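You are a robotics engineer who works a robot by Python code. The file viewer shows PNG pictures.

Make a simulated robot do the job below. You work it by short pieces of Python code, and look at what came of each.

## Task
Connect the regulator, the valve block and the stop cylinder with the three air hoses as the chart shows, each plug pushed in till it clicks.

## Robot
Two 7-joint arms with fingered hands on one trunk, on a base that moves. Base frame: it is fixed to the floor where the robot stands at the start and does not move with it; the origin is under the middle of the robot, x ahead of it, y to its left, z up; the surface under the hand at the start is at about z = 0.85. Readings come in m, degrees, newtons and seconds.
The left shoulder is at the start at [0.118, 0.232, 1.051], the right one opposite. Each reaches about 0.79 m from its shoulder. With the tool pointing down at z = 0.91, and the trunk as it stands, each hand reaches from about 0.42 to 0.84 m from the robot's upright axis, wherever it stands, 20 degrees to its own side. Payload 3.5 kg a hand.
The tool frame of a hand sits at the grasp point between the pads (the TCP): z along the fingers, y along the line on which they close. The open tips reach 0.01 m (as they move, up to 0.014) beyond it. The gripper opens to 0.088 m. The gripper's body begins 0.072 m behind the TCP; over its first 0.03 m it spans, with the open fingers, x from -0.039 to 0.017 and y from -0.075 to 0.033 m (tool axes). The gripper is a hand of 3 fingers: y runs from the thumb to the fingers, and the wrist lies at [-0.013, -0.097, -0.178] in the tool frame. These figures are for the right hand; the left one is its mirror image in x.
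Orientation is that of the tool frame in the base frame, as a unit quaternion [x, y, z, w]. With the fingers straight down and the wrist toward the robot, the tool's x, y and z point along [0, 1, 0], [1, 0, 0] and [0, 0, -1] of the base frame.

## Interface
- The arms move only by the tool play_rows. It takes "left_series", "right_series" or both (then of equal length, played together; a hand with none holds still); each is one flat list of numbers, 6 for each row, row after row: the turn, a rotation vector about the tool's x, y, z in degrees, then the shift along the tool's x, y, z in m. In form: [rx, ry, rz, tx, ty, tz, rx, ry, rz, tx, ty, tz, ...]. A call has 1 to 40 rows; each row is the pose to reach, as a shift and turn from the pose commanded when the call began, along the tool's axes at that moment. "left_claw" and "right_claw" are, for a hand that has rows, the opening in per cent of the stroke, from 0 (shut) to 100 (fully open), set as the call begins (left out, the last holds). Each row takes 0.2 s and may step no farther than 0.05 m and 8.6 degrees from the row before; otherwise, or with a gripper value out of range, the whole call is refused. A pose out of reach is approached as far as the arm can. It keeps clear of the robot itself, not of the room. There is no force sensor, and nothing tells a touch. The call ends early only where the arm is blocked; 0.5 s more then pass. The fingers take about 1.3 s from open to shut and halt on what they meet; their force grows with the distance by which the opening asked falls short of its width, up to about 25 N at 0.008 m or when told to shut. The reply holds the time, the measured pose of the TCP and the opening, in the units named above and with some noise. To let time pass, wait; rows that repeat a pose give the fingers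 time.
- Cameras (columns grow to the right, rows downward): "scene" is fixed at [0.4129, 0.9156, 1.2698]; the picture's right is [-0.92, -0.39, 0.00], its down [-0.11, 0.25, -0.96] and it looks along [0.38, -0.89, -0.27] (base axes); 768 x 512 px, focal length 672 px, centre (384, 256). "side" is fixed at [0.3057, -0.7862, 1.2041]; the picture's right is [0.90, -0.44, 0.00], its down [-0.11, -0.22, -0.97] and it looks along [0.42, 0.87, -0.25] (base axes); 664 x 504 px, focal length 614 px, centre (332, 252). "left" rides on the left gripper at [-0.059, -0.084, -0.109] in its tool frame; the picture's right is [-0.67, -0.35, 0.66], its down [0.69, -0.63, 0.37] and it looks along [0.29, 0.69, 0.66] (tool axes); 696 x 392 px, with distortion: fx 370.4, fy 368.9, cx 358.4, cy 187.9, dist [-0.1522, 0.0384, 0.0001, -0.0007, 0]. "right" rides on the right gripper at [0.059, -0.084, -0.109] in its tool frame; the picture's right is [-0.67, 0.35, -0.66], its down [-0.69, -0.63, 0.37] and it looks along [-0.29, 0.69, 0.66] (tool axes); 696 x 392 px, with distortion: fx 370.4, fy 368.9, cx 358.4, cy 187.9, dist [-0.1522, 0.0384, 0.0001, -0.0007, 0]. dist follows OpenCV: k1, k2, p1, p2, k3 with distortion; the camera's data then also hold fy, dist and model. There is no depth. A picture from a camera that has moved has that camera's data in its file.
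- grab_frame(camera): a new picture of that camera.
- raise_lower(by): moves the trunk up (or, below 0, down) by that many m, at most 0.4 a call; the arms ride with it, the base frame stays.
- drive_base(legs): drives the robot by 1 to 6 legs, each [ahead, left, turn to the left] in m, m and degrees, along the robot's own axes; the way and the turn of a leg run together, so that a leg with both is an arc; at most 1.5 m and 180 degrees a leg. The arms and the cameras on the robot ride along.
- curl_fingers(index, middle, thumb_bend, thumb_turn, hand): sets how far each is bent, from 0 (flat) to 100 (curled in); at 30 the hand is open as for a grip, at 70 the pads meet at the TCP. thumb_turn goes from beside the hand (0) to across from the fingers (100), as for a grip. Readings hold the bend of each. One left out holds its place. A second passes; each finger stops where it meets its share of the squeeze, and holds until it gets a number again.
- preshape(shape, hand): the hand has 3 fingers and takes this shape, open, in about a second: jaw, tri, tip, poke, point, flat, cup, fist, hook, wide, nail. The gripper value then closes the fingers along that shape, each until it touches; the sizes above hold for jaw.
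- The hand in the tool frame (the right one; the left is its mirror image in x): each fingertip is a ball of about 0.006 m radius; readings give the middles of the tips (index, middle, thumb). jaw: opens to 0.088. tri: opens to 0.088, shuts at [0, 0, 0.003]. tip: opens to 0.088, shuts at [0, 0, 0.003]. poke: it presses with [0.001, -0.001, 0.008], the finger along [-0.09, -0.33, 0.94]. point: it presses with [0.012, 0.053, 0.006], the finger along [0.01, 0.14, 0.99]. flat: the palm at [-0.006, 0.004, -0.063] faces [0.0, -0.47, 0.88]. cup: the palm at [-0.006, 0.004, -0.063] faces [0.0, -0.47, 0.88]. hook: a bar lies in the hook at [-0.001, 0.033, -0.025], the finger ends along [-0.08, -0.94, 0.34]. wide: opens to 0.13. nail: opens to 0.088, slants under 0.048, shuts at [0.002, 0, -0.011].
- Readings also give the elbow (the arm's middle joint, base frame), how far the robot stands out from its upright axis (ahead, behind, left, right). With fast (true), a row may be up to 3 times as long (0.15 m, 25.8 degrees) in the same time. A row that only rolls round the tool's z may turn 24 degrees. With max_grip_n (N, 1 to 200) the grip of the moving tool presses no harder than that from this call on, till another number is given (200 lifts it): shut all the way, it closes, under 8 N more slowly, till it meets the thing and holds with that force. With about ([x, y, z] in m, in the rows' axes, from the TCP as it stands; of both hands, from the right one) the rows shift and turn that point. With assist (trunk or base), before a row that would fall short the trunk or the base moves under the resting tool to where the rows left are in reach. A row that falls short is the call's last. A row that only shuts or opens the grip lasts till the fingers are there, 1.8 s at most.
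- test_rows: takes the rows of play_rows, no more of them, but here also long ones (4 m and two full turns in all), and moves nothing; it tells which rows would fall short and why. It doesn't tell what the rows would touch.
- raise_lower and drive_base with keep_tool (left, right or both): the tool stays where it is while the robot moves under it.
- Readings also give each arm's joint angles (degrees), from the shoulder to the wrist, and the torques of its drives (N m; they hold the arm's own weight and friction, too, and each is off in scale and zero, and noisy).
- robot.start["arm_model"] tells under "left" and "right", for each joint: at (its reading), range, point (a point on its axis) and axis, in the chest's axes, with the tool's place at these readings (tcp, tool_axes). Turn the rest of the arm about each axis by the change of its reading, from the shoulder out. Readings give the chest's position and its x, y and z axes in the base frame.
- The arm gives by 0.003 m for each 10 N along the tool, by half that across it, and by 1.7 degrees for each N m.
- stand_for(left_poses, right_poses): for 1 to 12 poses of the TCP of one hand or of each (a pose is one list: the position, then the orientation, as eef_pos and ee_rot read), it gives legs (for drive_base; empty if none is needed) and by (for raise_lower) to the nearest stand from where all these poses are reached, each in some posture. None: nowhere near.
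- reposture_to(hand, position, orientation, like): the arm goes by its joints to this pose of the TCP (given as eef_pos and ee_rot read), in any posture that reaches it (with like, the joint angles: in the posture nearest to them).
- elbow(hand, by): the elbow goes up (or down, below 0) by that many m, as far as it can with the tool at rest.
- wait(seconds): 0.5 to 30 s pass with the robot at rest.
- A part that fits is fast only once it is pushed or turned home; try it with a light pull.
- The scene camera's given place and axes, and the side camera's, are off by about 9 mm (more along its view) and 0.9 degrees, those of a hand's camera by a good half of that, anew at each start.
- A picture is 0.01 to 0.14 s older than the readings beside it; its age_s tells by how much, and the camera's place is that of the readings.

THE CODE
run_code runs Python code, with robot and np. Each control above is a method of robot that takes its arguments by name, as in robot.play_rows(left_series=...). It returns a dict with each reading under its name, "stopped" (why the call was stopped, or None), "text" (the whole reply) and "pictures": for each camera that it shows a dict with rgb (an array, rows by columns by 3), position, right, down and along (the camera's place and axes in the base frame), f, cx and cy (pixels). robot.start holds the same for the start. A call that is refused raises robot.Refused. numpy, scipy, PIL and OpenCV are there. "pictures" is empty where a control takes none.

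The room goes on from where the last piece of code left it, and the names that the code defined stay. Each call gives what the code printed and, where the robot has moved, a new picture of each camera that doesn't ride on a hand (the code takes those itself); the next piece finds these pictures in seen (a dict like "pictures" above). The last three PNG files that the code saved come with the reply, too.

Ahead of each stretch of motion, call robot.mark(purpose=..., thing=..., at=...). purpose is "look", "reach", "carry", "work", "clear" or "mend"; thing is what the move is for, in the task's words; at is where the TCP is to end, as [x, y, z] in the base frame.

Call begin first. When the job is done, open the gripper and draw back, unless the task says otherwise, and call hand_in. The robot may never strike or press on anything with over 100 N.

Request:
begin()

```text
The code runs in /workdir/runs/start0.
time: 0.0
left_eef_pos: [0.5141, 0.2198, 1.1465]
left_ee_rot: [0.707, 0.707, -0.001, -0.001]
left_opening: 0.0878
left_shape: jaw
left_bend: [30.0, 30.0, 30.0, 97.0]
left_fingertips: [[-0.0051, 0.0494, 0.0023], [0.009, 0.0498, 0.0031], [-0.0001, -0.0509, 0.0014]]
left_joint angles: [119.0, 78.2, -52.4, 104.7, 133.8, -125.6, 98.6]
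left_joint torques: [10.52, 1.74, 5.65, -1.19, -0.24, -0.05, 0.04]
left_elbow: [0.2953, 0.4445, 1.169]
right_eef_pos: [0.4108, -0.2242, 1.2273]
right_ee_rot: [0.707, 0.708, -0.001, -0.001]
right_opening: 0.0872
right_shape: jaw
right_bend: [30.0, 30.0, 30.0, 97.0]
right_fingertips: [[0.0047, 0.0492, 0.002], [-0.0086, 0.0498, 0.0031], [-0.0002, -0.0503, 0.001]]
right_joint angles: [146.9, 84.7, -65.9, 106.1, 159.3, -138.1, 110.1]
right_joint torques: [4.25, -1.93, 4.64, -3.05, -0.26, -0.06, 0.09]
right_elbow: [0.2313, -0.4482, 1.2305]
trunk travel left (down, up): [-0.125, 0.33]
robot x, y, heading: [0.0034, 0.0034, 0.2]
stands out: [0.579, 0.238, 0.515, 0.518]
chest position: [0.0579, 0.0006, 1.0373]
chest axes: [[0.9585, 0.0, -0.285], [0.0, 1.0, 0.0], [0.285, 0.0, 0.9585]]
at 0 s; pictures: scene, side
```

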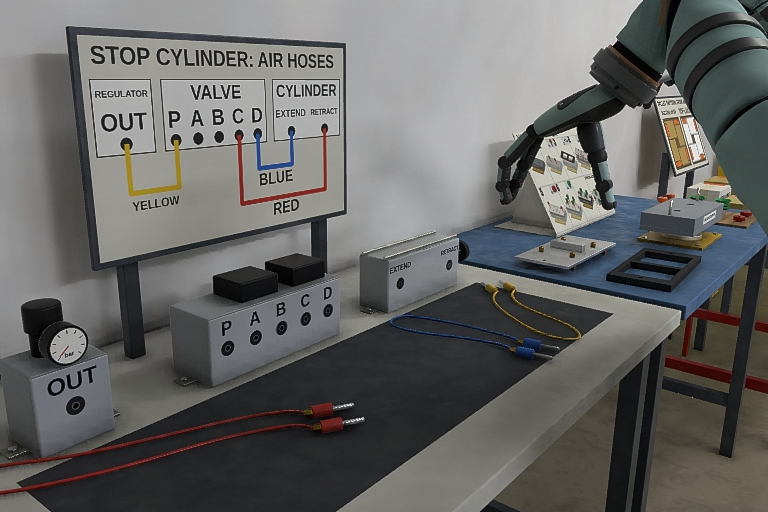

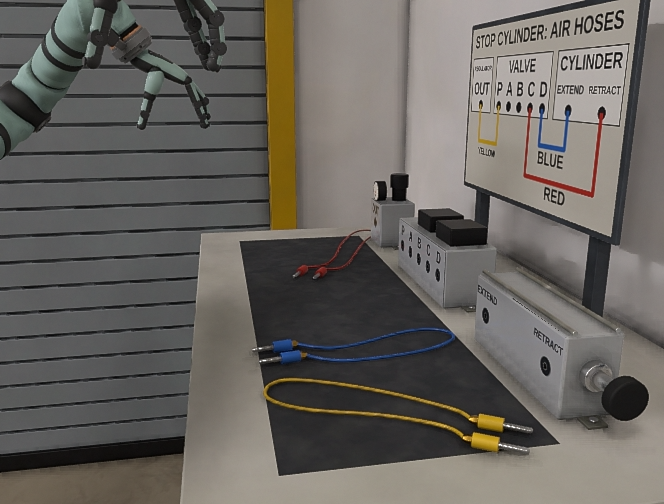

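```python
import numpy as np, cv2
from PIL import Image
print(robot.start.keys())
print(robot.start['arm_model'])
P={}
for c in ['scene','side','left','right']:
    r=robot.grab_frame(camera=c)
    p=r['pictures'][c]; P[c]=p
    print(c,{k:v for k,v in p.items() if k!='rgb'})
    Image.fromarray(p['rgb']).save(f'{c}0.png')
print(r['text'])
import os; print(os.getcwd())
```

```text
dict_keys(['stopped', 'text', 'time', 'left_eef_pos', 'left_ee_rot', 'left_opening', 'left_shape', 'left_bend', 'left_fingertips', 'left_joint angles', 'left_joint torques', 'left_elbow', 'right_eef_pos', 'right_ee_rot', 'right_opening', 'right_shape', 'right_bend', 'right_fingertips', 'right_joint angles', 'right_joint torques', 'right_elbow', 'trunk travel left (down, up)', 'robot x, y, heading', 'stands out', 'chest position', 'chest axes', 'pictures', 'arm_model'])
{'left': {'at': [119.01, 78.15, -52.36, 104.73, 133.83, -125.6, 98.61], 'range': [[-66.0, 170.0], [-23.0, 147.0], [-147.0, 147.0], [2.0, 144.0], [-164.0, 164.0], [-164.0, 164.0], [-172.0, 172.0]], 'point': [[0.0359, 0.173, 0.0004], [0.0532, 0.2317, 0.0287], [0.0913, 0.3009, 0.0725], [0.1893, 0.4442, 0.1954], [0.2206, 0.388, 0.2666], [0.2574, 0.2328, 0.3777], [0.3017, 0.2328, 0.3451]], 'axis': [[0.0011, -0.9553, -0.2955], [-0.4881, -0.2584, 0.8336], [-0.4227, -0.7657, -0.4849], [0.8529, -0.1551, -0.4986], [-0.1891, 0.7984, -0.5717], [-0.91, 0.1288, -0.394], [-0.806, -0.0004, 0.592]], 'slides': [False, False, False, False, False, False, False], 'tcp': [0.4013, 0.2202, 0.2352], 'tool_axes': [[-0.0007, 1.0, -0.0003], [0.9578, 0.0007, 0.2874], [0.2874, 0.0, -0.9578]]}, 'right': {'at': [146.93, 84.67, -65.92, 106.12, 159.26, -138.06, 110.09], 'range': [[-66.0, 170.0], [-23.0, 147.0], [-147.0, 147.0], [2.0, 144.0], [-164.0, 164.0], [-164.0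, 164.0], [-172.0, 172.0]], 'point': [[0.0359, -0.173, 0.0004], [0.0466, -0.2296, 0.0354], [0.0653, -0.3007, 0.0878], [0.1122, -0.4492, 0.2328], [0.1237, -0.3927, 0.3095], [0.1341, -0.2365, 0.4248], [0.1784, -0.2364, 0.3922]], 'axis': [[-0.0011, -0.9553, 0.2955], [0.84, -0.1612, -0.5181], [0.2067, -0.7877, 0.5804], [-0.9716, -0.0954, 0.2166], [0.0533, 0.8034, 0.593], [0.8842, 0.2989, 0.3591], [0.8059, 0.0008, -0.592]], 'slides': [False, False, False, False, False, False, False], 'tcp': [0.2779, -0.2237, 0.2823], 'tool_axes': [[-0.0013, 1.0, -0.0005], [0.9578, 0.0014, 0.2873], [0.2873, -0.0001, -0.9578]]}}
scene {'position': array([0.4129, 0.9156, 1.2698]), 'right': array([-0.9197, -0.3925,  0.    ]), 'down': array([-0.1052,  0.2465, -0.9634]), 'along': array([ 0.3782, -0.8861, -0.268 ]), 'f': 671.8, 'cx': 384.0, 'cy': 256.0, 'age_s': 0.111}
side {'position': array([ 0.3057, -0.7862,  1.2041]), 'right': array([ 0.8994, -0.437 ,  0.    ]), 'down': array([-0.1085, -0.2233, -0.9687]), 'along': array([ 0.4234,  0.8713, -0.2483]), 'f': 614.2, 'cx': 332.0, 'cy': 252.0, 'age_s': 0.111}
left {'position': array([0.4305, 0.1615, 1.2554]), 'right': array([-0.3494, -0.6699, -0.6551]), 'down': array([-0.63  ,  0.6855, -0.3649]), 'along': array([ 0.6935,  0.2853, -0.6616]), 'f': 370.4, 'cx': 358.4, 'cy': 187.9, 'fy': 368.9, 'dist': array([-1.522e-01,  3.840e-02,  1.000e-04, -7.000e-04,  0.000e+00]), 'model': 'radial', 'age_s': 0.113}
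right {'position': array([ 0.3272, -0.1645,  1.3372]), 'right': array([ 0.3494, -0.6698,  0.6552]), 'down': array([-0.6293, -0.6859, -0.3656]), 'along': array([ 0.6942, -0.2845, -0.6612]), 'f': 370.4, 'cx': 358.4, 'cy': 187.9, 'fy': 368.9, 'dist': array([-1.522e-01,  3.840e-02,  1.000e-04, -7.000e-04,  0.000e+00]), 'model': 'radial', 'age_s': 0.097}
taken
/workdir/runs/start0
at 0 s; pictures: side0.png, left0.png, right0.png
```

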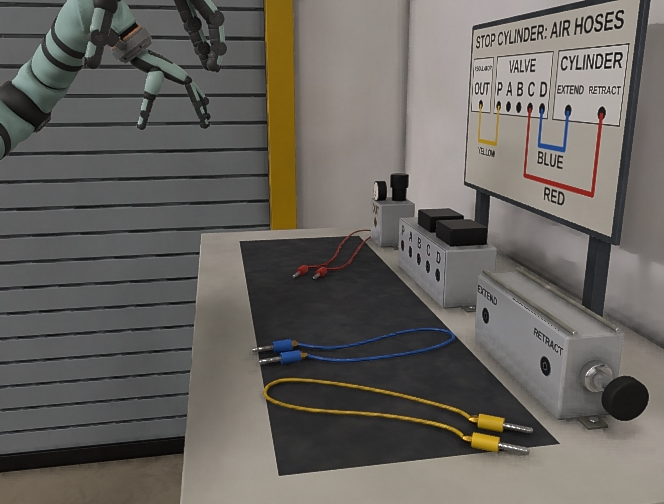

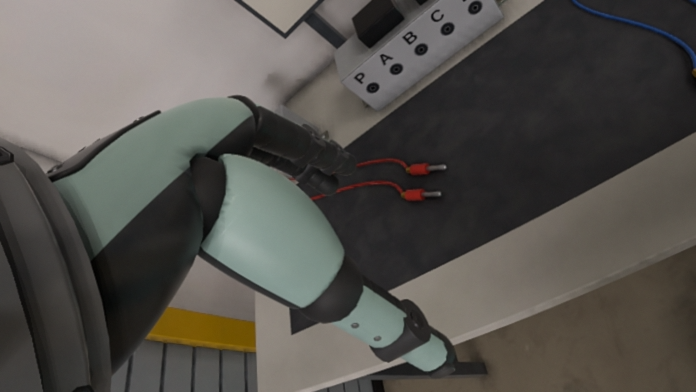

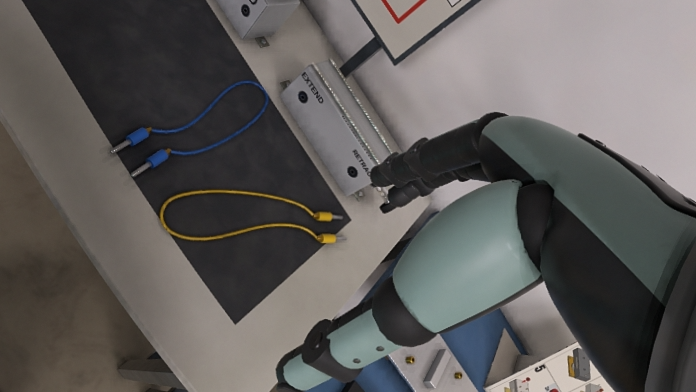

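```python
def grab(c,n=4):
    ims=[]
    for i in range(n):
        p=robot.grab_frame(camera=c)['pictures'][c]; ims.append(p['rgb'].astype(float))
    p=dict(p); p['rgb']=np.mean(ims,0).round().astype(np.uint8); return p
for c in P: P[c]=grab(c,6)
def crop(p,x0,y0,x1,y1,s,name,grid=20,gain=1.0):
    im=p['rgb'] if isinstance(p,dict) else p
    a=im[y0:y1,x0:x1]
    a=np.clip(255*(a/255.)**(1/gain),0,255).astype(np.uint8)
    a=cv2.resize(a,None,fx=s,fy=s,interpolation=cv2.INTER_CUBIC).copy()
    if grid:
        for x in range((x0//grid+1)*grid,x1,grid):
            X=int((x-x0+.5)*s); cv2.line(a,(X,0),(X,8),(0,255,0),1); cv2.putText(a,str(x),(X-12,20),0,0.4,(0,255,0),1)
            for y in range((y0//grid+1)*grid,y1,grid):
                Y=int((y-y0+.5)*s); cv2.circle(a,(X,Y),1,(0,255,0),-1)
        for y in range((y0//grid+1)*grid,y1,grid):
            Y=int((y-y0+.5)*s); cv2.line(a,(0,Y),(8,Y),(0,255,0),1); cv2.putText(a,str(y),(10,Y+4),0,0.4,(0,255,0),1)
    if name: Image.fromarray(a).save(name)
    return a
crop(P['scene'],0,240,380,512,3,'a.png',gain=1.3)
crop(P['scene'],340,210,640,400,4,'b.png',gain=1.3)
crop(P['side'],230,160,664,490,3,'c.png',gain=1.3)
```

```text
at 0 s; pictures: a.png, b.png, c.png
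```

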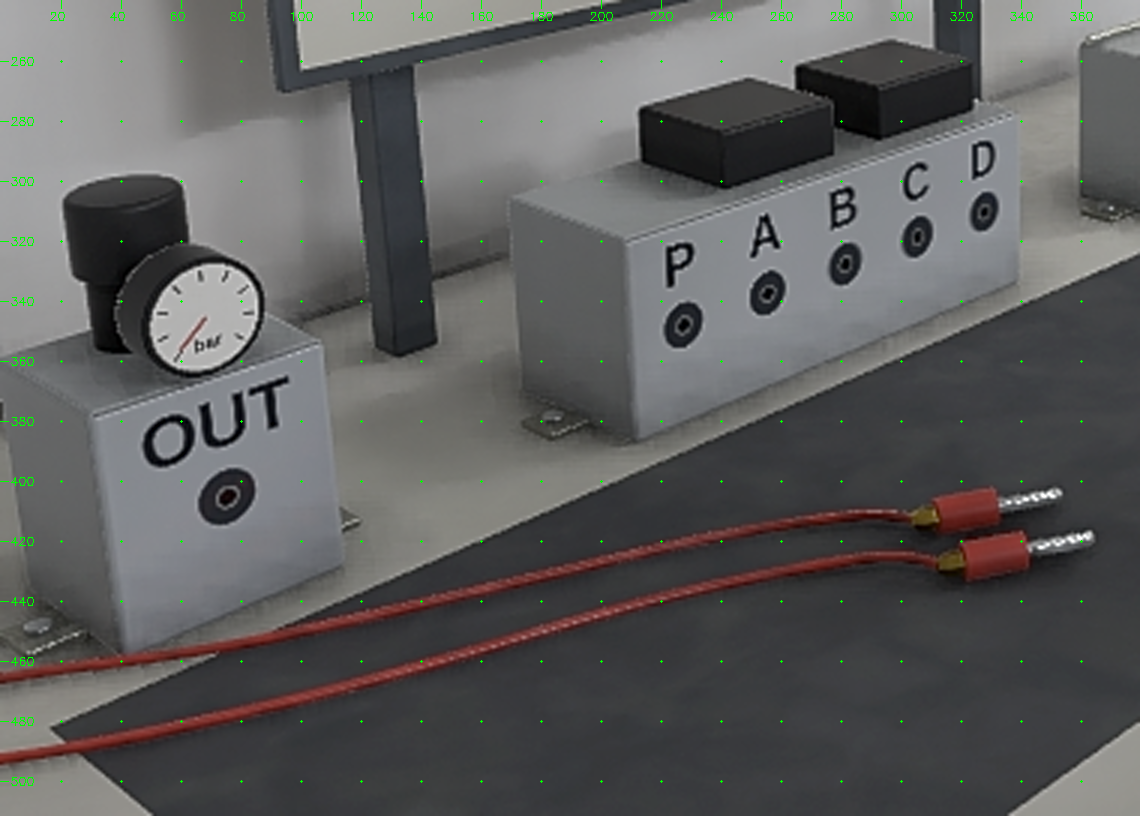

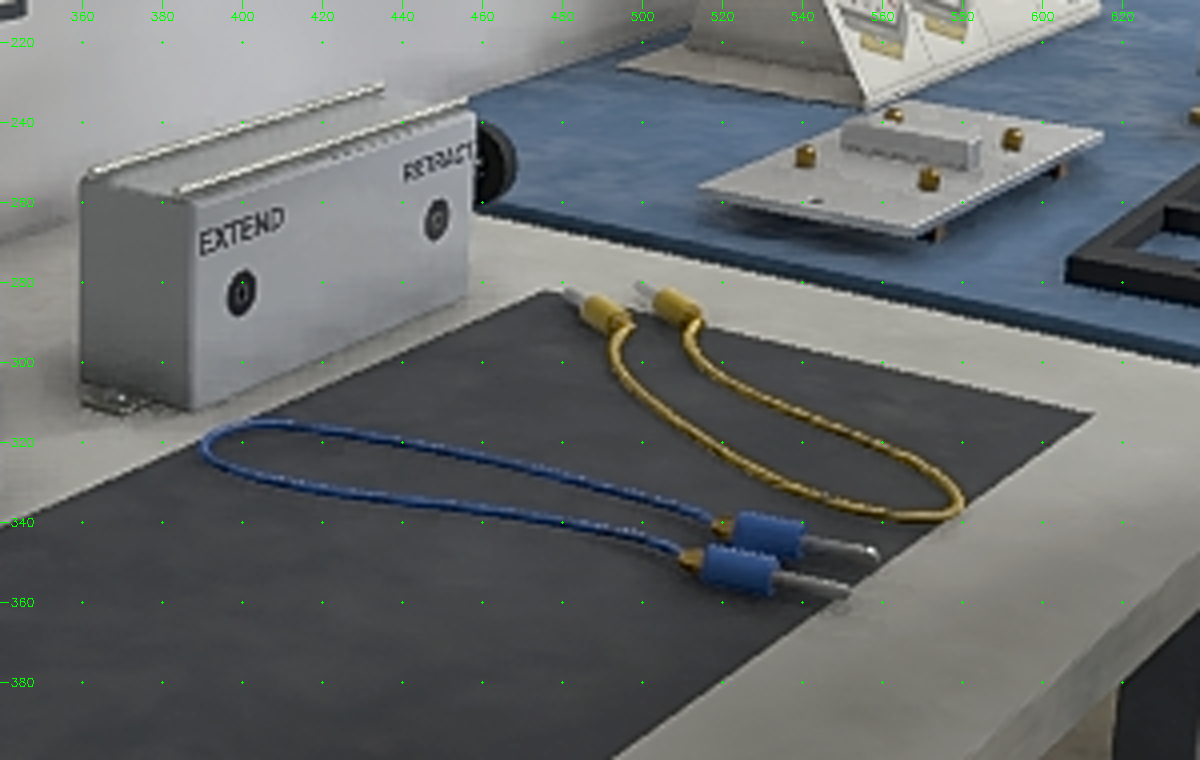

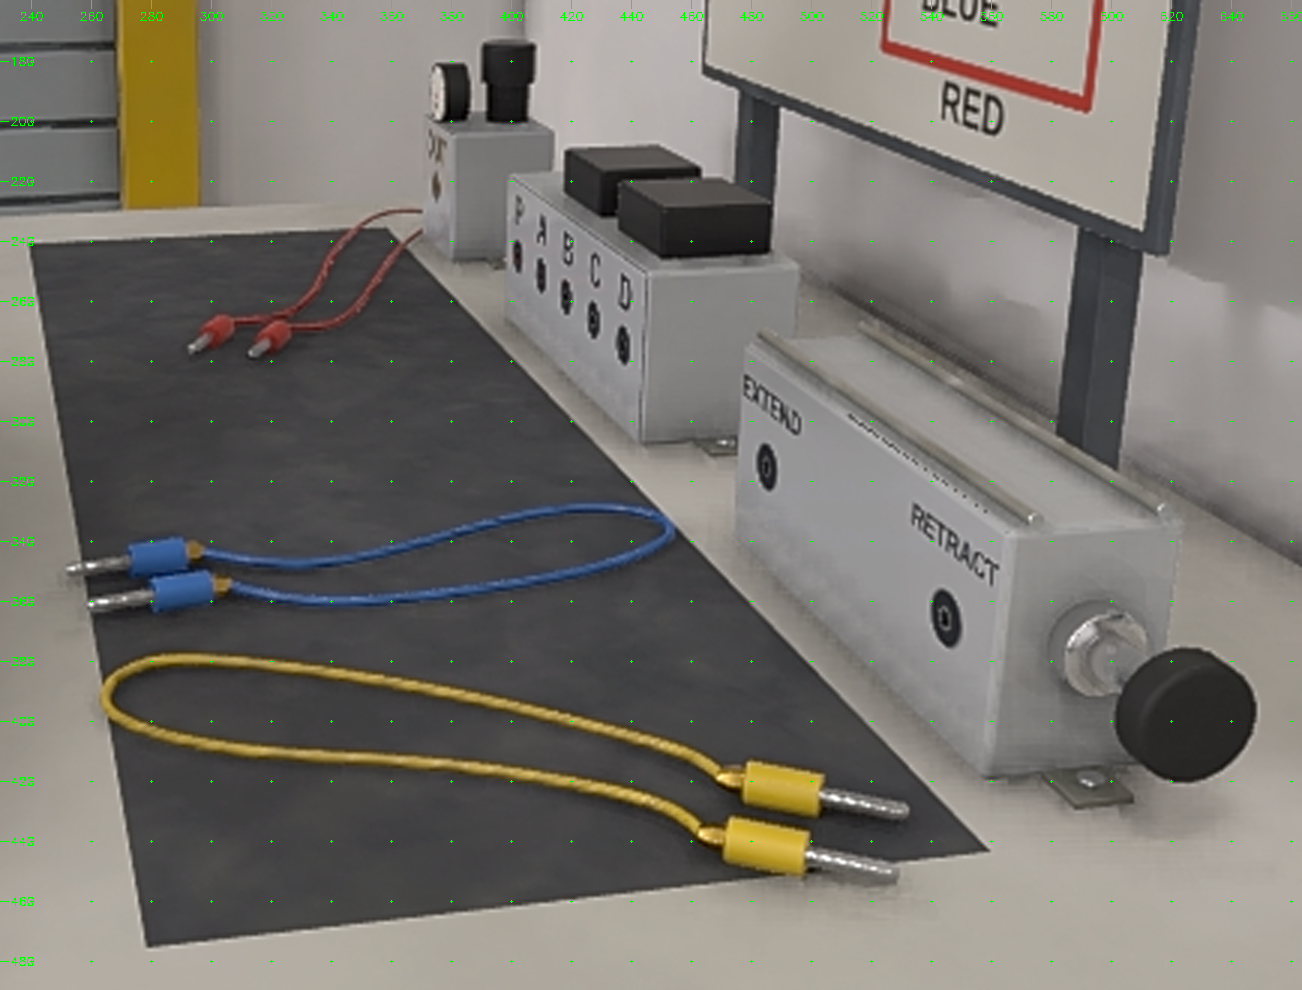

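```python
crop(P['left'],280,0,560,230,4,'a.png',gain=1.4)
crop(P['right'],90,0,400,340,3,'b.png',gain=1.4)
crop(P['scene'],60,20,360,280,4,'c.png')
```

```text
at 0 s; pictures: a.png, b.png, c.png
```

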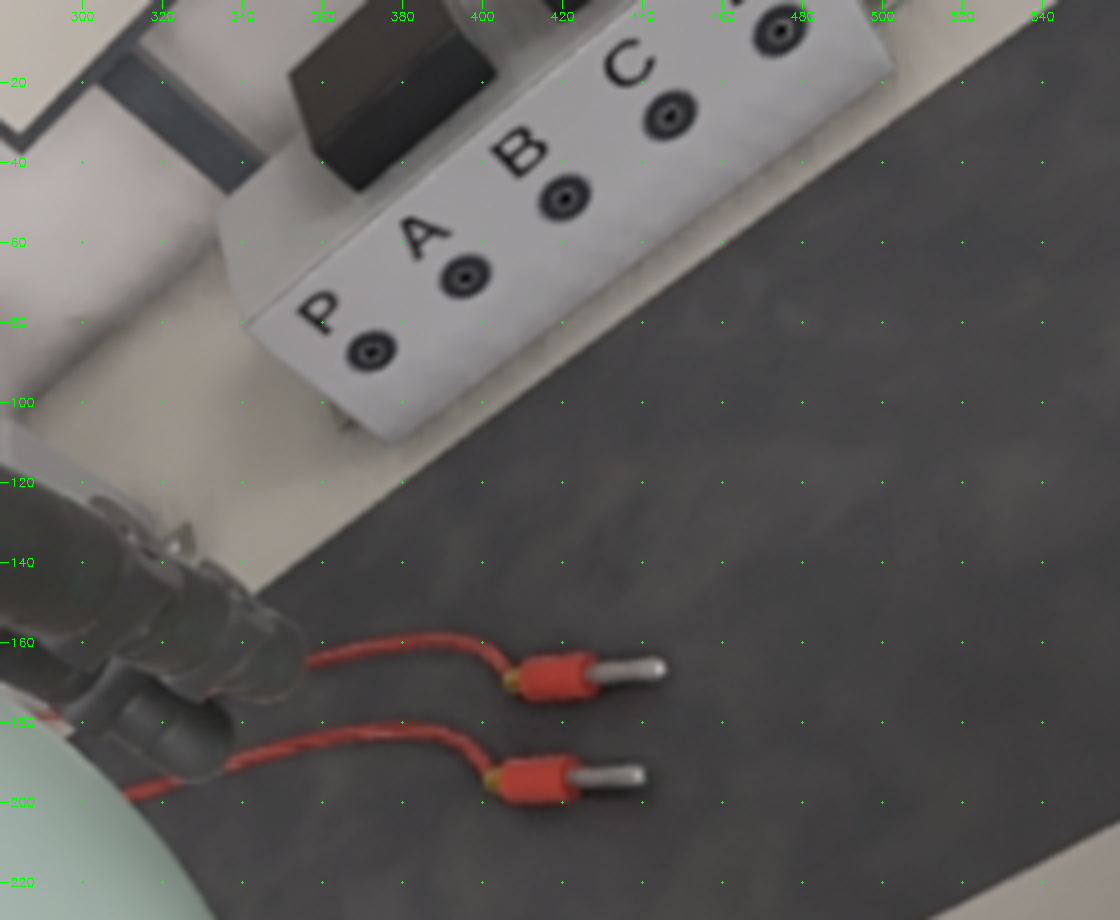

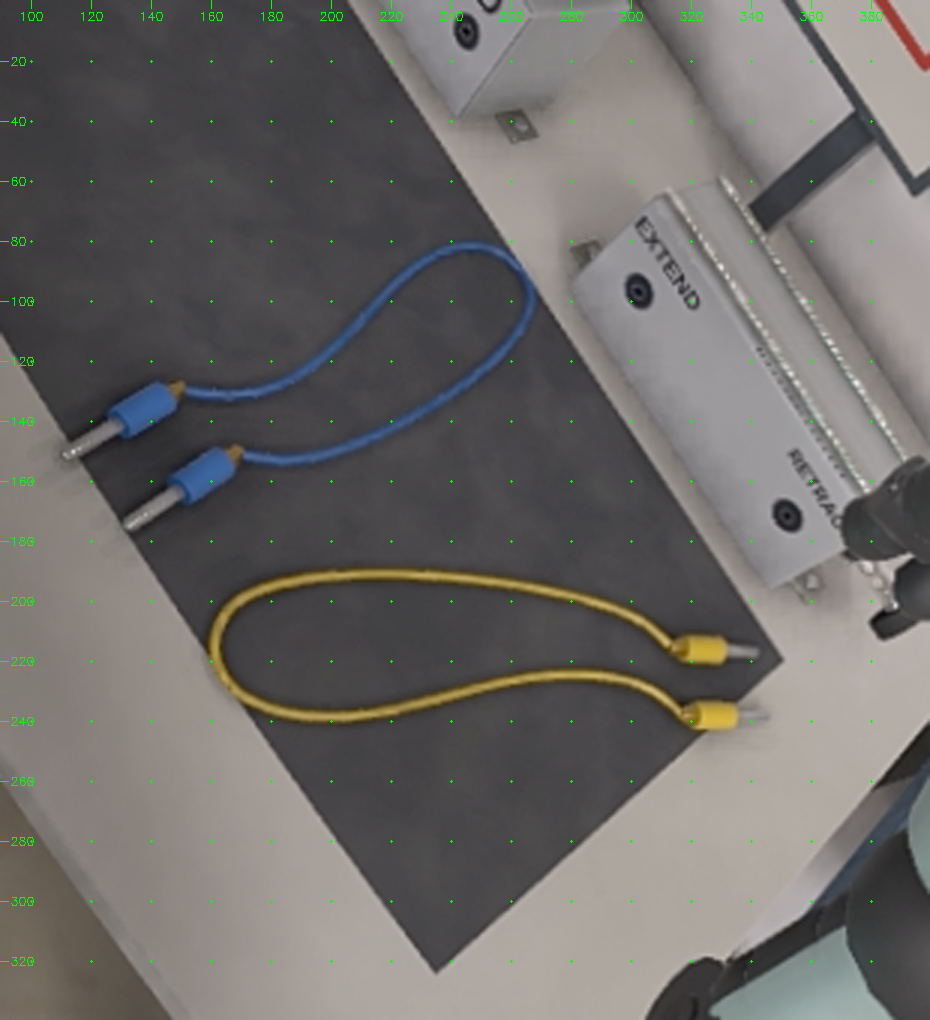

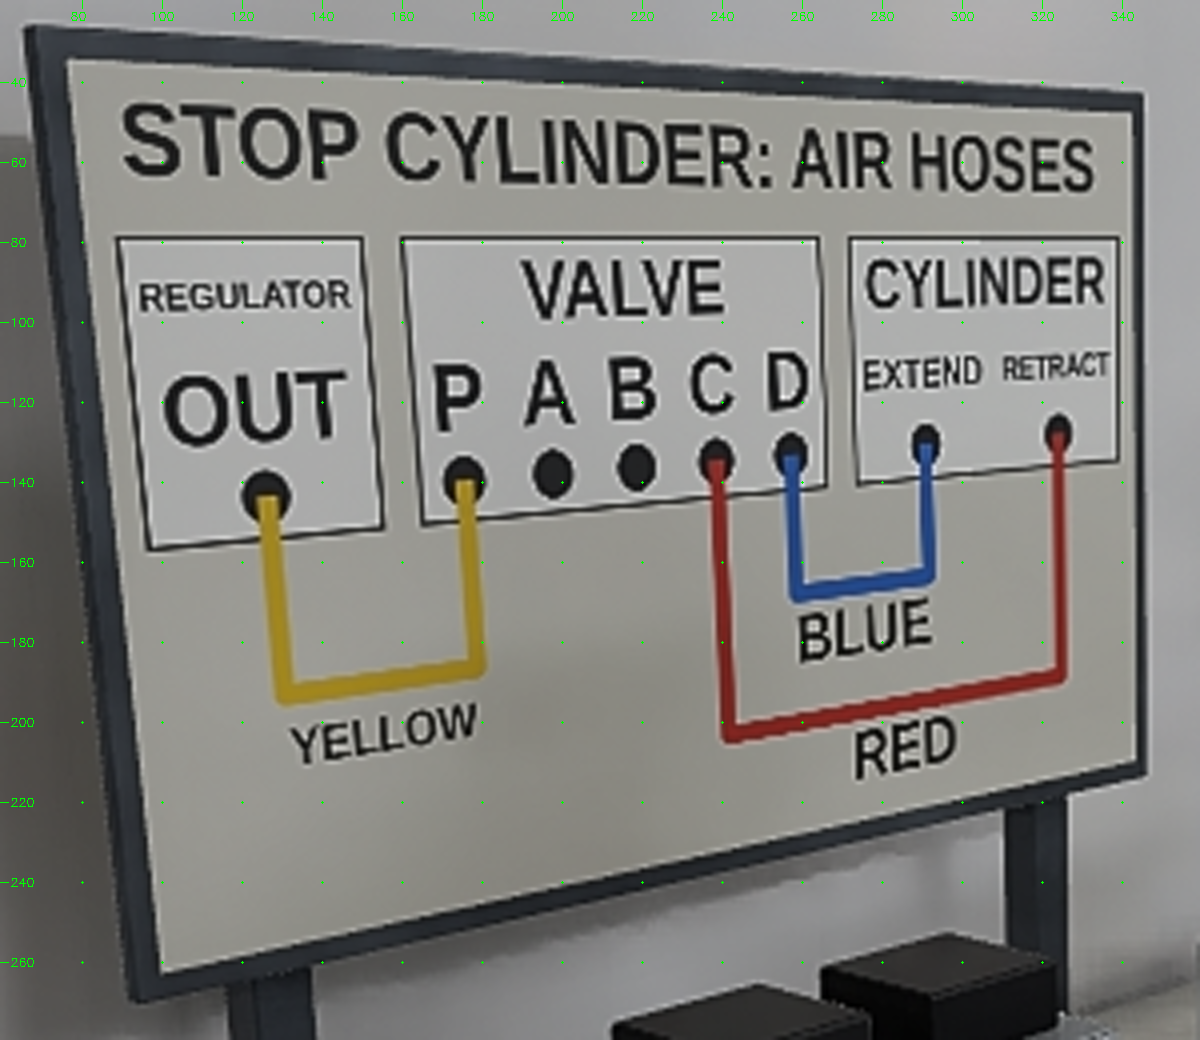

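```python
from scipy.spatial.transform import Rotation as Rot, Slerp
from scipy.optimize import least_squares
np.set_printoptions(precision=4,suppress=True,linewidth=160)
def uncrop(d,x0,y0,s): return {k:np.array([x0+v[0]/s-.5,y0+v[1]/s-.5]) for k,v in d.items()}
o_scene=uncrop(dict(OUT=(227,496),P=(683,325),A=(767,293),B=(845,263),C=(917,237),D=(984,211),mFL=(51,729),r1=(966,509),r1t=(1062,493),r2=(996,556),r2t=(1095,538),vBL=(638,440),vBR=(1019,281)),0,240,3)
o_scene.update(uncrop(dict(EXT=(241,293),RET=(437,219),mFR=(545,291),mNR=(1095,413),y1=(603,314),y2=(676,306),b1=(739,570),b1t=(851,594),b2=(768,535),b2t=(879,553),cBL=(191,409)),340,210,4))
o_scene.update(uncrop(dict(chRR=(1061,677),chRL=(729,737)),60,20,4))
o_side=uncrop(dict(OUT=(436,189),P=(517,256),A=(541,275),B=(566,297),C=(594,320),D=(624,345),EXT=(767,466),RET=(946,618),mFR=(990,850),mNR=(147,946),mFL=(388,228),mNL=(30,244),y1=(783,788),y1t=(908,811),y2=(766,846),y2t=(898,874),b1=(158,555),b1t=(67,569),b2=(183,591),b2t=(88,604),r1=(275,336),r1t=(251,353),r2=(217,330),r2t=(192,349),vBR=(641,441),cBR=(986,776),chRR=(1087,105),chRL=(885,46)),230,160,3)
o_left=uncrop(dict(P=(371,351),A=(465,276),B=(564,198),C=(670,115),D=(780,31),r1=(558,677),r1t=(665,668),r2=(538,779),r2t=(645,775),vBL=(391,443),vBR=(895,68)),280,0,4)
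o_right=uncrop(dict(D=(466,33),EXT=(639,291),RET=(787,516),mFR=(784,660),mNR=(436,973),y1=(703,650),y1t=(759,653),y2=(714,715),y2t=(769,715),b1=(144,409),b1t=(62,457),b2=(205,475),b2t=(125,528),vBR=(456,118),cBR=(772,589),cBL=(573,287)),90,0,3)
CAL={c:np.zeros(6) for c in P}   # mount corrections in the camera's own axes (rotvec, shift)
def campose(p,cal):
    R=np.array([p['right'],p['down'],p['along']]).T
    U,_,V=np.linalg.svd(R); R=U@V
    return R@Rot.from_rotvec(cal[:3]).as_matrix(), np.array(p['position'])+R@cal[3:6]
def proj(p,X,cal):
    R,t=campose(p,cal); Y=(np.atleast_2d(X)-t)@R
    x=Y[:,0]/Y[:,2]; y=Y[:,1]/Y[:,2]
    if 'dist' in p:
        k1,k2,p1,p2,k3=p['dist']; r2=x*x+y*y; f=1+k1*r2+k2*r2*r2
        x,y=x*f+2*p1*x*y+p2*(r2+2*x*x), y*f+p1*(r2+2*y*y)+2*p2*x*y
    return np.stack([p['f']*x+p['cx'],p.get('fy',p['f'])*y+p['cy']],1).squeeze()
def ray(p,uv,cal):
    R,t=campose(p,cal)
    K=np.array([[p['f'],0,p['cx']],[0,p.get('fy',p['f']),p['cy']],[0,0,1]])
    n=cv2.undistortPointsIter(np.array(uv,float).reshape(1,1,2),K,np.array(p.get('dist',np.zeros(5)),float),None,None,(3,50,1e-9)).ravel()
    d=R@np.array([n[0],n[1],1]); return t,d/np.linalg.norm(d)
def tri(rays):
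    A=sum(np.eye(3)-np.outer(d,d) for t,d in rays); b=sum((np.eye(3)-np.outer(d,d))@t for t,d in rays)
    return np.linalg.solve(A,b)
def onz(p,uv,cal,z):
    t,d=ray(p,uv,cal); return t+d*(z-t[2])/d[2]
VIEWS=[('scene',P['scene'],o_scene),('side',P['side'],o_side),('left',P['left'],o_left),('right',P['right'],o_right)]
def BA(VIEWS,extra=None,verbose=True):
    names=sorted({k for c,p,o in VIEWS for k in o if sum(k in v[2] for v in VIEWS)>1})
    cams=['scene','side','left','right']
    X0=[tri([ray(p,o[k],CAL[c]) for c,p,o in VIEWS if k in o]) for k in names]
    x0=np.r_[np.concatenate([CAL[c] for c in cams]),np.ravel(X0)]
    def un(x): return {c:x[6*i:6*i+6] for i,c in enumerate(cams)},{k:x[24+3*i:27+3*i] for i,k in enumerate(names)}
    def res(x):
        cal,X=un(x); r=[]
        for c,p,o in VIEWS:
            ks=[k for k in o if k in X]
            if ks: r.append(((proj(p,np.array([X[k] for k in ks]),cal[c])-np.array([o[k] for k in ks]))/0.5).ravel())
        for c in cams:
            s=1 if c in('scene','side') else .55
            r.append(cal[c][:3]/np.radians(.6*s)); r.append(cal[c][3:]/(np.array([.005,.005,.008])*s))
        if extra: r.append(extra(X,cal))
        return np.concatenate(r)
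    s=least_squares(res,x0,loss='soft_l1',f_scale=2,x_scale=1e-3)
    cal,X=un(s.x)
    if verbose:
        for c in cams: print(c,np.degrees(cal[c][:3]),cal[c][3:])
        for c,p,o in VIEWS:
            e={k:np.linalg.norm(proj(p,X[k],cal[c])-o[k]) for k in o if k in X}
            print(c,'rms',np.sqrt(np.mean(np.square(list(e.values())))).round(2),{k:round(v,1) for k,v in e.items() if v>1})
    return cal,X
def ex(X,cal):
    z=[X[k][2] for k in ['mFL','mFR','mNR']]; zp=[X[k][2] for k in 'PABCD']; zb=[X[k][2] for k in ['r1','r2','b1','b2','y1','y2']]
    return np.r_[(z-np.mean(z))/3e-4,(zp-np.mean(zp))/2e-4,(zb-np.mean(zb))/7e-4,(X['EXT'][2]-X['RET'][2])/2e-4]
CAL,X=BA(VIEWS,ex)
for k,v in X.items(): print(k,v)
for k in ['r1','r2','b1','b2','y1','y2']:
    d=X[k+'t']-X[k]; print(k,np.linalg.norm(d),np.degrees(np.arctan2(d[1],d[0])))
```

```text
scene [ 0.3286  0.0515 -0.5397] [0.     0.0015 0.0082]
side [-0.8611  0.1764 -0.0311] [ 0.0015 -0.0008 -0.0023]
left [-0.027   0.0678  0.1909] [-0.002   0.0006 -0.0005]
right [ 0.0201 -0.1475 -0.1462] [-0.0004  0.0012  0.0005]
scene rms 0.33 {}
side rms 0.35 {}
left rms 0.31 {}
right rms 0.27 {}
A [0.9344 0.1571 0.9007]
B [0.921  0.109  0.9007]
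C [0.9078 0.0606 0.9007]
D [0.8944 0.0126 0.9007]
EXT [ 0.8437 -0.1702  0.9006]
OUT [1.005  0.4118 0.9007]
P [0.9474 0.2055 0.9007]
RET [ 0.8007 -0.3246  0.9005]
b1 [ 0.5906 -0.0514  0.858 ]
b1t [ 0.5477 -0.0469  0.8575]
b2 [ 0.5872 -0.0911  0.8577]
b2t [ 0.5434 -0.0869  0.8585]
cBL [ 0.8555 -0.1407  0.8535]
cBR [ 0.7932 -0.358   0.8537]
chRL [1.0566 0.0016 1.0579]
chRR [ 1.0036 -0.1874  1.0582]
mFL [1.0073 0.4932 0.8501]
mFR [ 0.7618 -0.3906  0.8501]
mNR [ 0.4829 -0.3138  0.8501]
r1 [0.7851 0.2367 0.8583]
r1t [0.7546 0.2065 0.8582]
r2 [0.7567 0.2649 0.8581]
r2t [0.7268 0.2345 0.8575]
vBL [0.9566 0.2313 0.8533]
vBR [ 0.8884 -0.0142  0.8529]
y1 [ 0.7161 -0.338   0.8582]
y1t [ 0.7437 -0.3698  0.8589]
y2 [ 0.6866 -0.3643  0.8582]
y2t [ 0.7154 -0.3954  0.8573]
r1 0.042947195695224656 -135.22306536391864
r2 0.04267150557995191 -134.5286152974482
b1 0.043138571150861824 173.94121021778915
b2 0.04392666684538518 174.57170031193567
y1 0.042182052316784756 -49.018277095313806
y2 0.04236448432452782 -47.27166812892336
at 0 s; pictures: none, as the robot has not moved
```

```python
pp=np.array([X[k][:2] for k in ['OUT','P','A','B','C','D','EXT','RET']])
U_,S_,V_=np.linalg.svd(pp-pp.mean(0)); u2=V_[0]*np.sign(V_[0][1])
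BANG=np.degrees(np.arctan2(-u2[0],u2[1])); print('bench angle',BANG)
RB=Rot.from_euler('z',BANG,degrees=True).as_matrix()
def toB(x): return np.asarray(x)@RB
def toW(b): return np.asarray(b)@RB.T
for k,v in X.items(): print(k,toB(v))
def topview(p,c,n0=0.42,n1=1.0,u0=-0.35,u1=0.95,z=0.853,s=1000):
    nn,uu=np.meshgrid(np.arange(n1,n0,-1/s),np.arange(u1,u0,-1/s),indexing='ij')
    W=toW(np.stack([nn,uu,np.full_like(nn,z)],-1).reshape(-1,3))
    uv=proj(p,W,CAL[c]).reshape(nn.shape+(2,)).astype(np.float32)
    R,t=campose(p,CAL[c]); Y=((W-t)@R); bad=((Y[:,2]<0.02)|(np.hypot(Y[:,0],Y[:,1])>1.5*Y[:,2])).reshape(nn.shape); uv[bad]=-10
    a=cv2.remap(p['rgb'],uv[...,0],uv[...,1],cv2.INTER_CUBIC)
    a=np.clip(255*(a/255.)**(1/1.3),0,255).astype(np.uint8).copy()
    g=0.1 if s<2000 else 0.02
    for u in np.arange(np.ceil(u0/g)*g,u1,g):
        cv2.putText(a,'%.2f'%u,(int((u1-u)*s)-14,12),0,0.4,(0,255,0),1)
        for n in np.arange(np.ceil(n0/g)*g,n1,g): cv2.circle(a,(int(round((u1-u)*s)),int(round((n1-n)*s))),1,(0,255,0),-1)
    for n in np.arange(np.ceil(n0/g)*g,n1,g): cv2.putText(a,'%.2f'%n,(0,int((n1-n)*s)+4),0,0.4,(0,255,0),1)
    return a
Image.fromarray(np.vstack([topview(P['scene'],'scene'),topview(P['side'],'side')])).save('a.png')
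Image.fromarray(np.vstack([topview(P['left'],'left'),topview(P['right'],'right')])).save('b.png')
```

```text
bench angle -15.496606664912314
A [0.8584 0.401  0.9007]
B [0.8584 0.3511 0.9007]
C [0.8586 0.3009 0.9007]
D [0.8585 0.2511 0.9007]
EXT [0.8585 0.0614 0.9006]
OUT [0.8585 0.6653 0.9007]
P [0.8581 0.4512 0.9007]
RET [ 0.8583 -0.0988  0.9005]
b1 [0.5829 0.1083 0.858 ]
b1t [0.5403 0.1012 0.8575]
b2 [0.5902 0.0691 0.8577]
b2t [0.5469 0.0614 0.8585]
cBL [0.862  0.093  0.8535]
cBR [ 0.86   -0.1331  0.8537]
chRL [1.0178 0.2838 1.0579]
chRR [1.0172 0.0876 1.0582]
mFL [0.8389 0.7444 0.8501]
mFR [ 0.8385 -0.1728  0.8501]
mNR [ 0.5492 -0.1733  0.8501]
r1 [0.6933 0.4379 0.8583]
r1t [0.672  0.4006 0.8582]
r2 [0.6584 0.4574 0.8581]
r2t [0.6377 0.4201 0.8575]
vBL [0.86   0.4785 0.8533]
vBR [0.8599 0.2237 0.8529]
y1 [ 0.7803 -0.1344  0.8582]
y1t [ 0.8155 -0.1577  0.8589]
y2 [ 0.759  -0.1676  0.8582]
y2t [ 0.795  -0.1899  0.8573]
at 0 s; pictures: a.png, b.png
```

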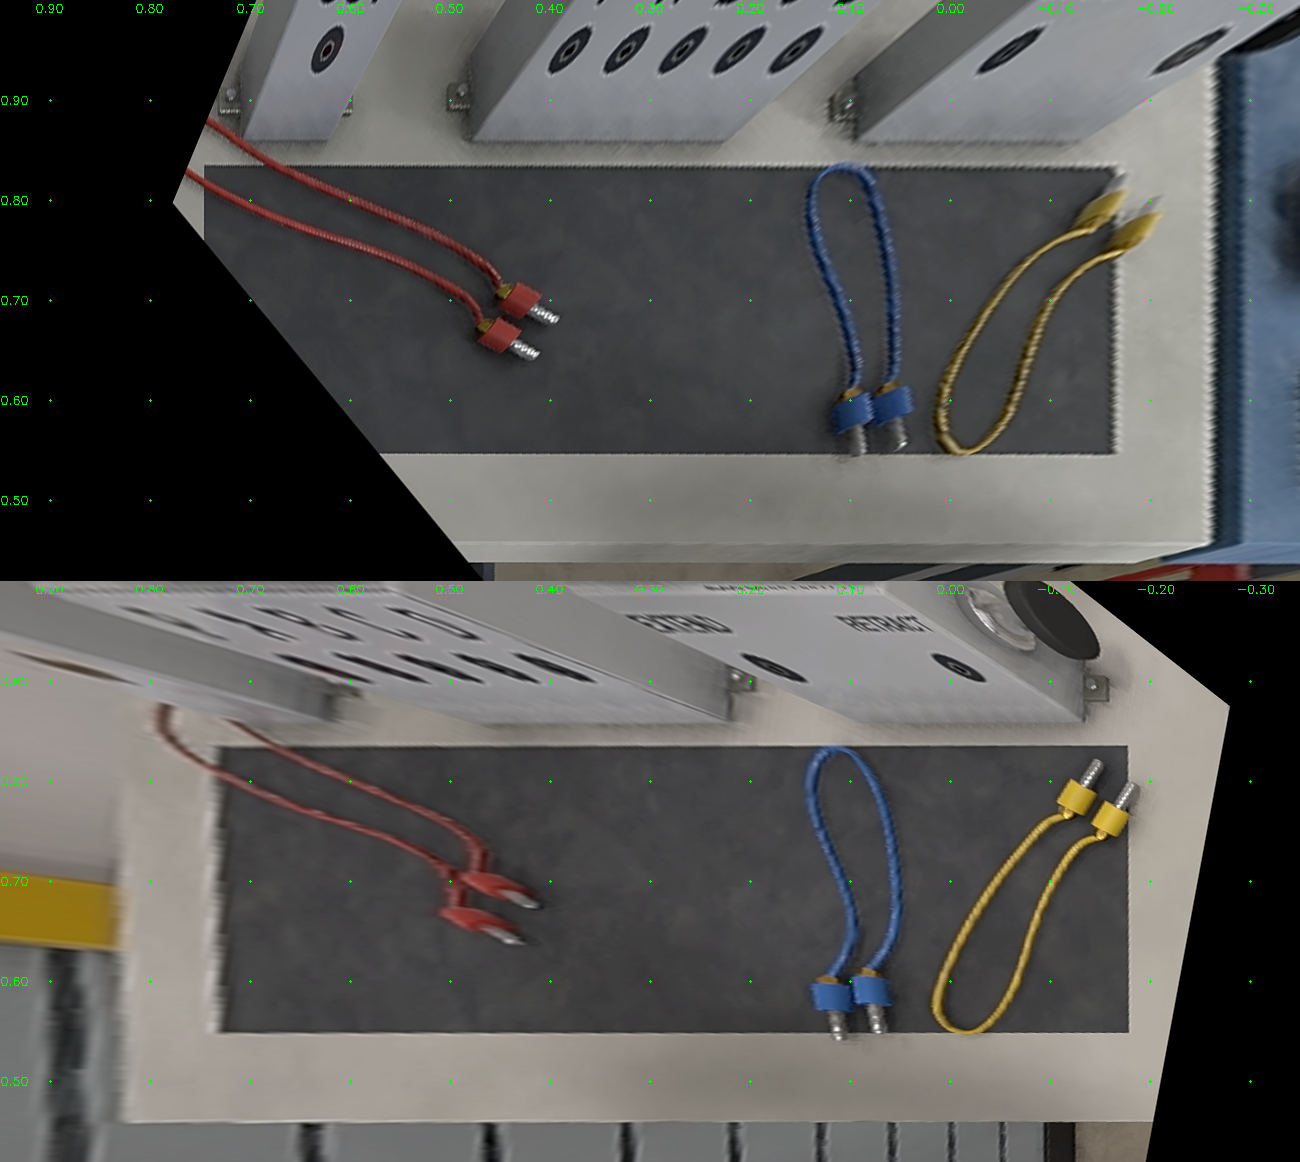

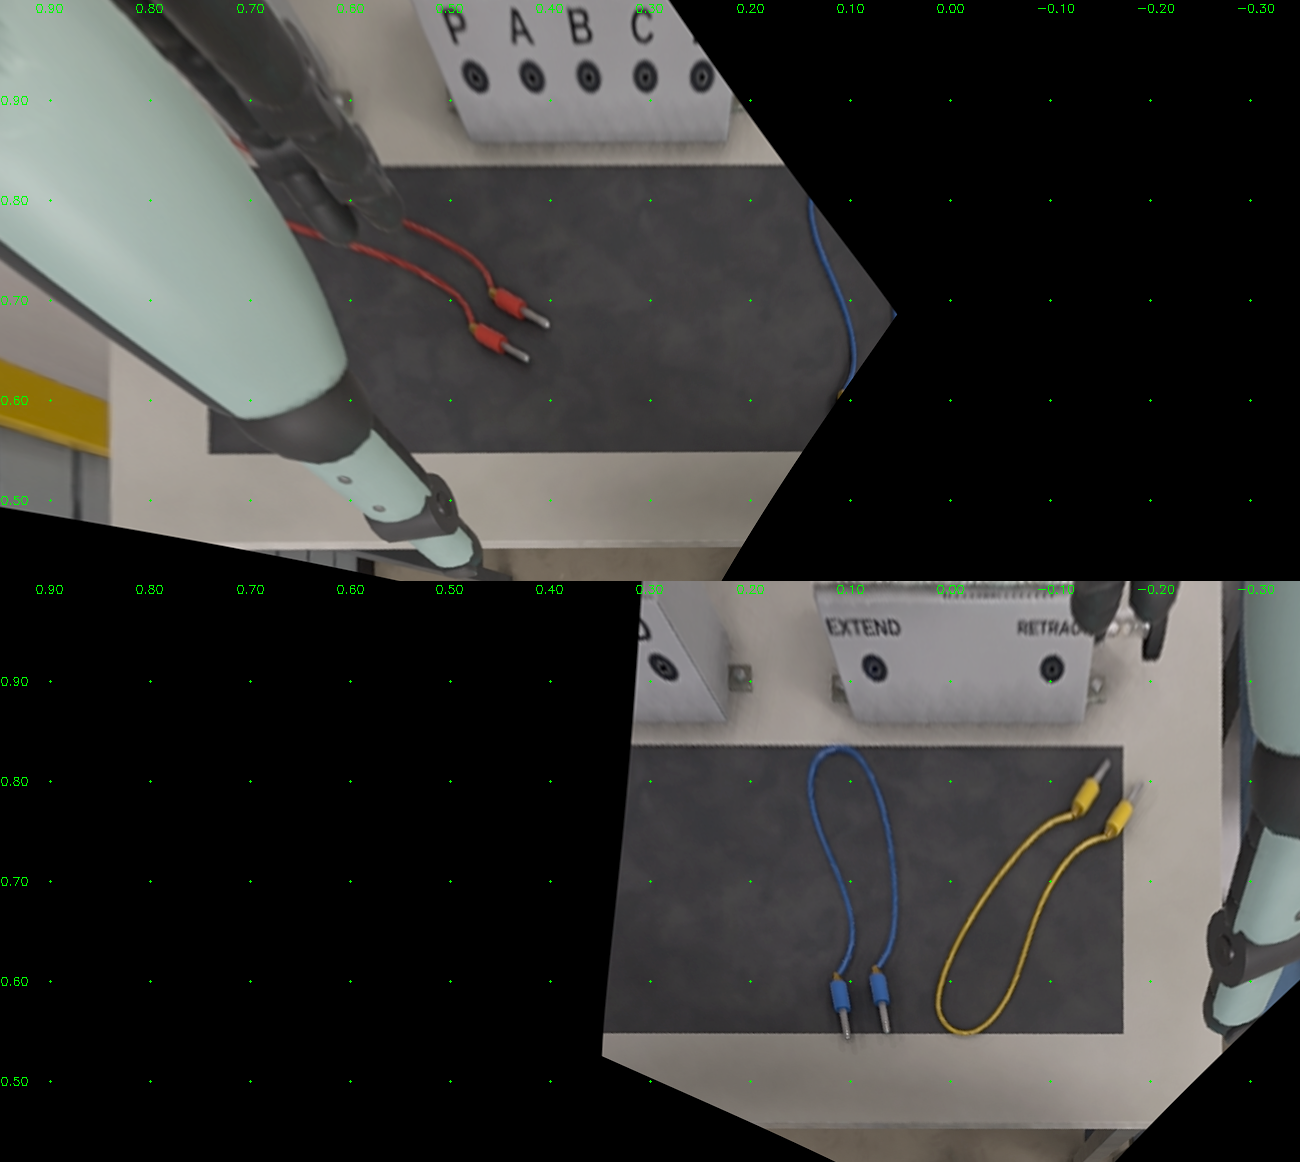

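```python
AM=robot.start['arm_model']
def fk(h,q,full=False):
    m=AM[h]; R=np.eye(3); t=np.zeros(3); pts=[]; axs=[]
    for i in range(7):
        a=np.array(m['axis'][i]); a/=np.linalg.norm(a); p=np.array(m['point'][i])
        pts.append(R@p+t); axs.append(R@a)
        Ri=Rot.from_rotvec(a*np.radians(q[i]-m['at'][i])).as_matrix()
        t=R@(p-Ri@p)+t; R=R@Ri
    T=np.array(m['tool_axes']).T; U,_,V=np.linalg.svd(T); T=U@V
    p=R@np.array(m['tcp'])+t
    return (p,R@T,np.array(pts),np.array(axs)) if full else (p,R@T)
def ik(h,p,R,q0,it=60,center=0.0):
    rg=np.array(AM[h]['range']); q=np.array(q0,float)
    for _ in range(it):
        pc,Rc,pts,axs=fk(h,q,True)
        e=np.r_[p-pc,0.2*Rot.from_matrix(R@Rc.T).as_rotvec()]
        J=np.vstack([np.cross(axs,pc-pts).T,0.2*axs.T])
        Jp=J.T@np.linalg.inv(J@J.T+1e-4*np.eye(6))
        dq=Jp@e
        if center:
            m=np.minimum(q-rg[:,0],rg[:,1]-q); g=-np.sign(q-rg.mean(1))*np.exp(-m/15)
            dq+=(np.eye(7)-np.linalg.pinv(J)@J)@g*center*(_<it-5)
        dq*=min(1,0.3/np.abs(dq).max())
        q=np.clip(q+np.degrees(dq),rg[:,0]+1,rg[:,1]-1)
        if not center and np.linalg.norm(e)<1e-4: break
    pc,Rc=fk(h,q)
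    err=np.linalg.norm(np.r_[p-pc,0.2*Rot.from_matrix(R@Rc.T).as_rotvec()])
    return q,err,np.minimum(q-rg[:,0],rg[:,1]-q).min()
def gripR(h,dirdeg,th=20,cfg=+1):
    # bench axes; plug points along dirdeg, the hand leans back from it by th
    d=np.array([np.cos(np.radians(dirdeg)),np.sin(np.radians(dirdeg)),0]); Z=np.array([0,0,1.])
    z=-Z*np.cos(np.radians(th))+d*np.sin(np.radians(th))
    y=np.cross(Z,d)*(-1 if h=='right' else 1)*cfg
    return np.array([np.cross(y,z),y,z]).T
S0=robot.start
CR=np.array(S0['chest axes']).T; CP=np.array(S0['chest position'])
def toChest(pb,Rb,stand,dz=0):
    Rs=Rot.from_euler('z',stand[2],degrees=True).as_matrix()
    p=Rs.T@(np.array(pb)-[stand[0],stand[1],0]); return CR.T@(p-CP-[0,0,dz]),CR.T@Rs.T@Rb
def follow(h,poses,stand,q,dz=0,N=10,verbose=True):
    out=[]
    pc,Rc=fk(h,q)
    for pb,Rb in poses:
        p,R=toChest(pb,Rb,stand,dz); sl=Slerp([0,1],Rot.from_matrix([Rc,R])); worst=0; wm=99
        for s in np.linspace(0,1,N+1)[1:]:
            q,e,m=ik(h,pc+(p-pc)*s,sl(s).as_matrix(),q,it=12,center=0.15); worst=max(worst,e); wm=min(wm,m)
        pc,Rc=p,R; out.append((q,worst,wm))
        el=CR@fk(h,q,True)[2][3]+CP
        if verbose: print('  ',h,np.round(pb,2),q.round(0),'err %.4f margin %.0f'%(worst,wm),'elbow',el.round(2))
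    return out
q0={h:np.array(S0[h+'_joint angles']) for h in ['left','right']}
for stand in [(0.12,0.15,0),(0.18,0.15,0)]:
  for cfg in [1]:
    print(stand,cfg)
    follow('right',[([.59,.069,.86],gripR('right',190)),([.7,.06,.95],gripR('right',95)),([.84,.061,.9],gripR('right',0))],stand,q0['right'])
    follow('left',[([.583,.108,.86],gripR('left',190)),([.7,.2,.95],gripR('left',275)),([.84,.251,.9],gripR('left',0))],stand,q0['left'])
```

```text
(0.12, 0.15, 0) 1
   right [0.59 0.07 0.86] [  78.   48.  -47.   92.  147. -105.   -2.] err 0.0000 margin 11 elbow [ 0.37 -0.38  0.96]
   right [0.7  0.06 0.95] [ 88.  61. -51. 110.  93. -85.  95.] err 0.0000 margin 22 elbow [ 0.36 -0.42  1.04]
   right [0.84 0.06 0.9 ] [ 118.   13. -107.   30.  122. -113.  171.] err 0.0166 margin 1 elbow [ 0.4  -0.14  1.08]
   left [0.58 0.11 0.86] [ 78.  33. -44.  96. 119. -91.  23.] err 0.0000 margin 29 elbow [0.39 0.31 0.93]
   left [0.7  0.2  0.95] [ 92.  52. -52. 109.  89. -98. 116.] err 0.0000 margin 33 elbow [0.39 0.37 1.03]
   left [0.84 0.25 0.9 ] [ 120.   16. -113.   35.  126. -110.  171.] err 0.0162 margin 1 elbow [0.41 0.16 1.1 ]
(0.18, 0.15, 0) 1
   right [0.59 0.07 0.86] [ 75.  54. -48. 108. 144. -96.   1.] err 0.0000 margin 10 elbow [ 0.35 -0.41  0.97]
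   right [0.7  0.06 0.95] [ 89.  68. -52. 124.  93. -86. 106.] err 0.0000 margin 20 elbow [ 0.34 -0.44  1.06]
   right [0.84 0.06 0.9 ] [ 141.   13. -146.   64.  149.  -86.  171.] err 0.0287 margin 1 elbow [ 0.37 -0.13  1.19]
   left [0.58 0.11 0.86] [ 75.  36. -47. 110. 115. -87.  33.] err 0.0000 margin 22 elbow [0.38 0.33 0.93]
   left [0.7  0.2  0.95] [  93.   56.  -54.  123.   92. -103.  129.] err 0.0000 margin 20 elbow [0.38 0.39 1.05]
   left [0.84 0.25 0.9 ] [ 142.   15. -146.   66.  148.  -85.  171.] err 0.0251 margin 1 elbow [0.37 0.14 1.19]
at 0 s; pictures: none, as the robot has not moved
```

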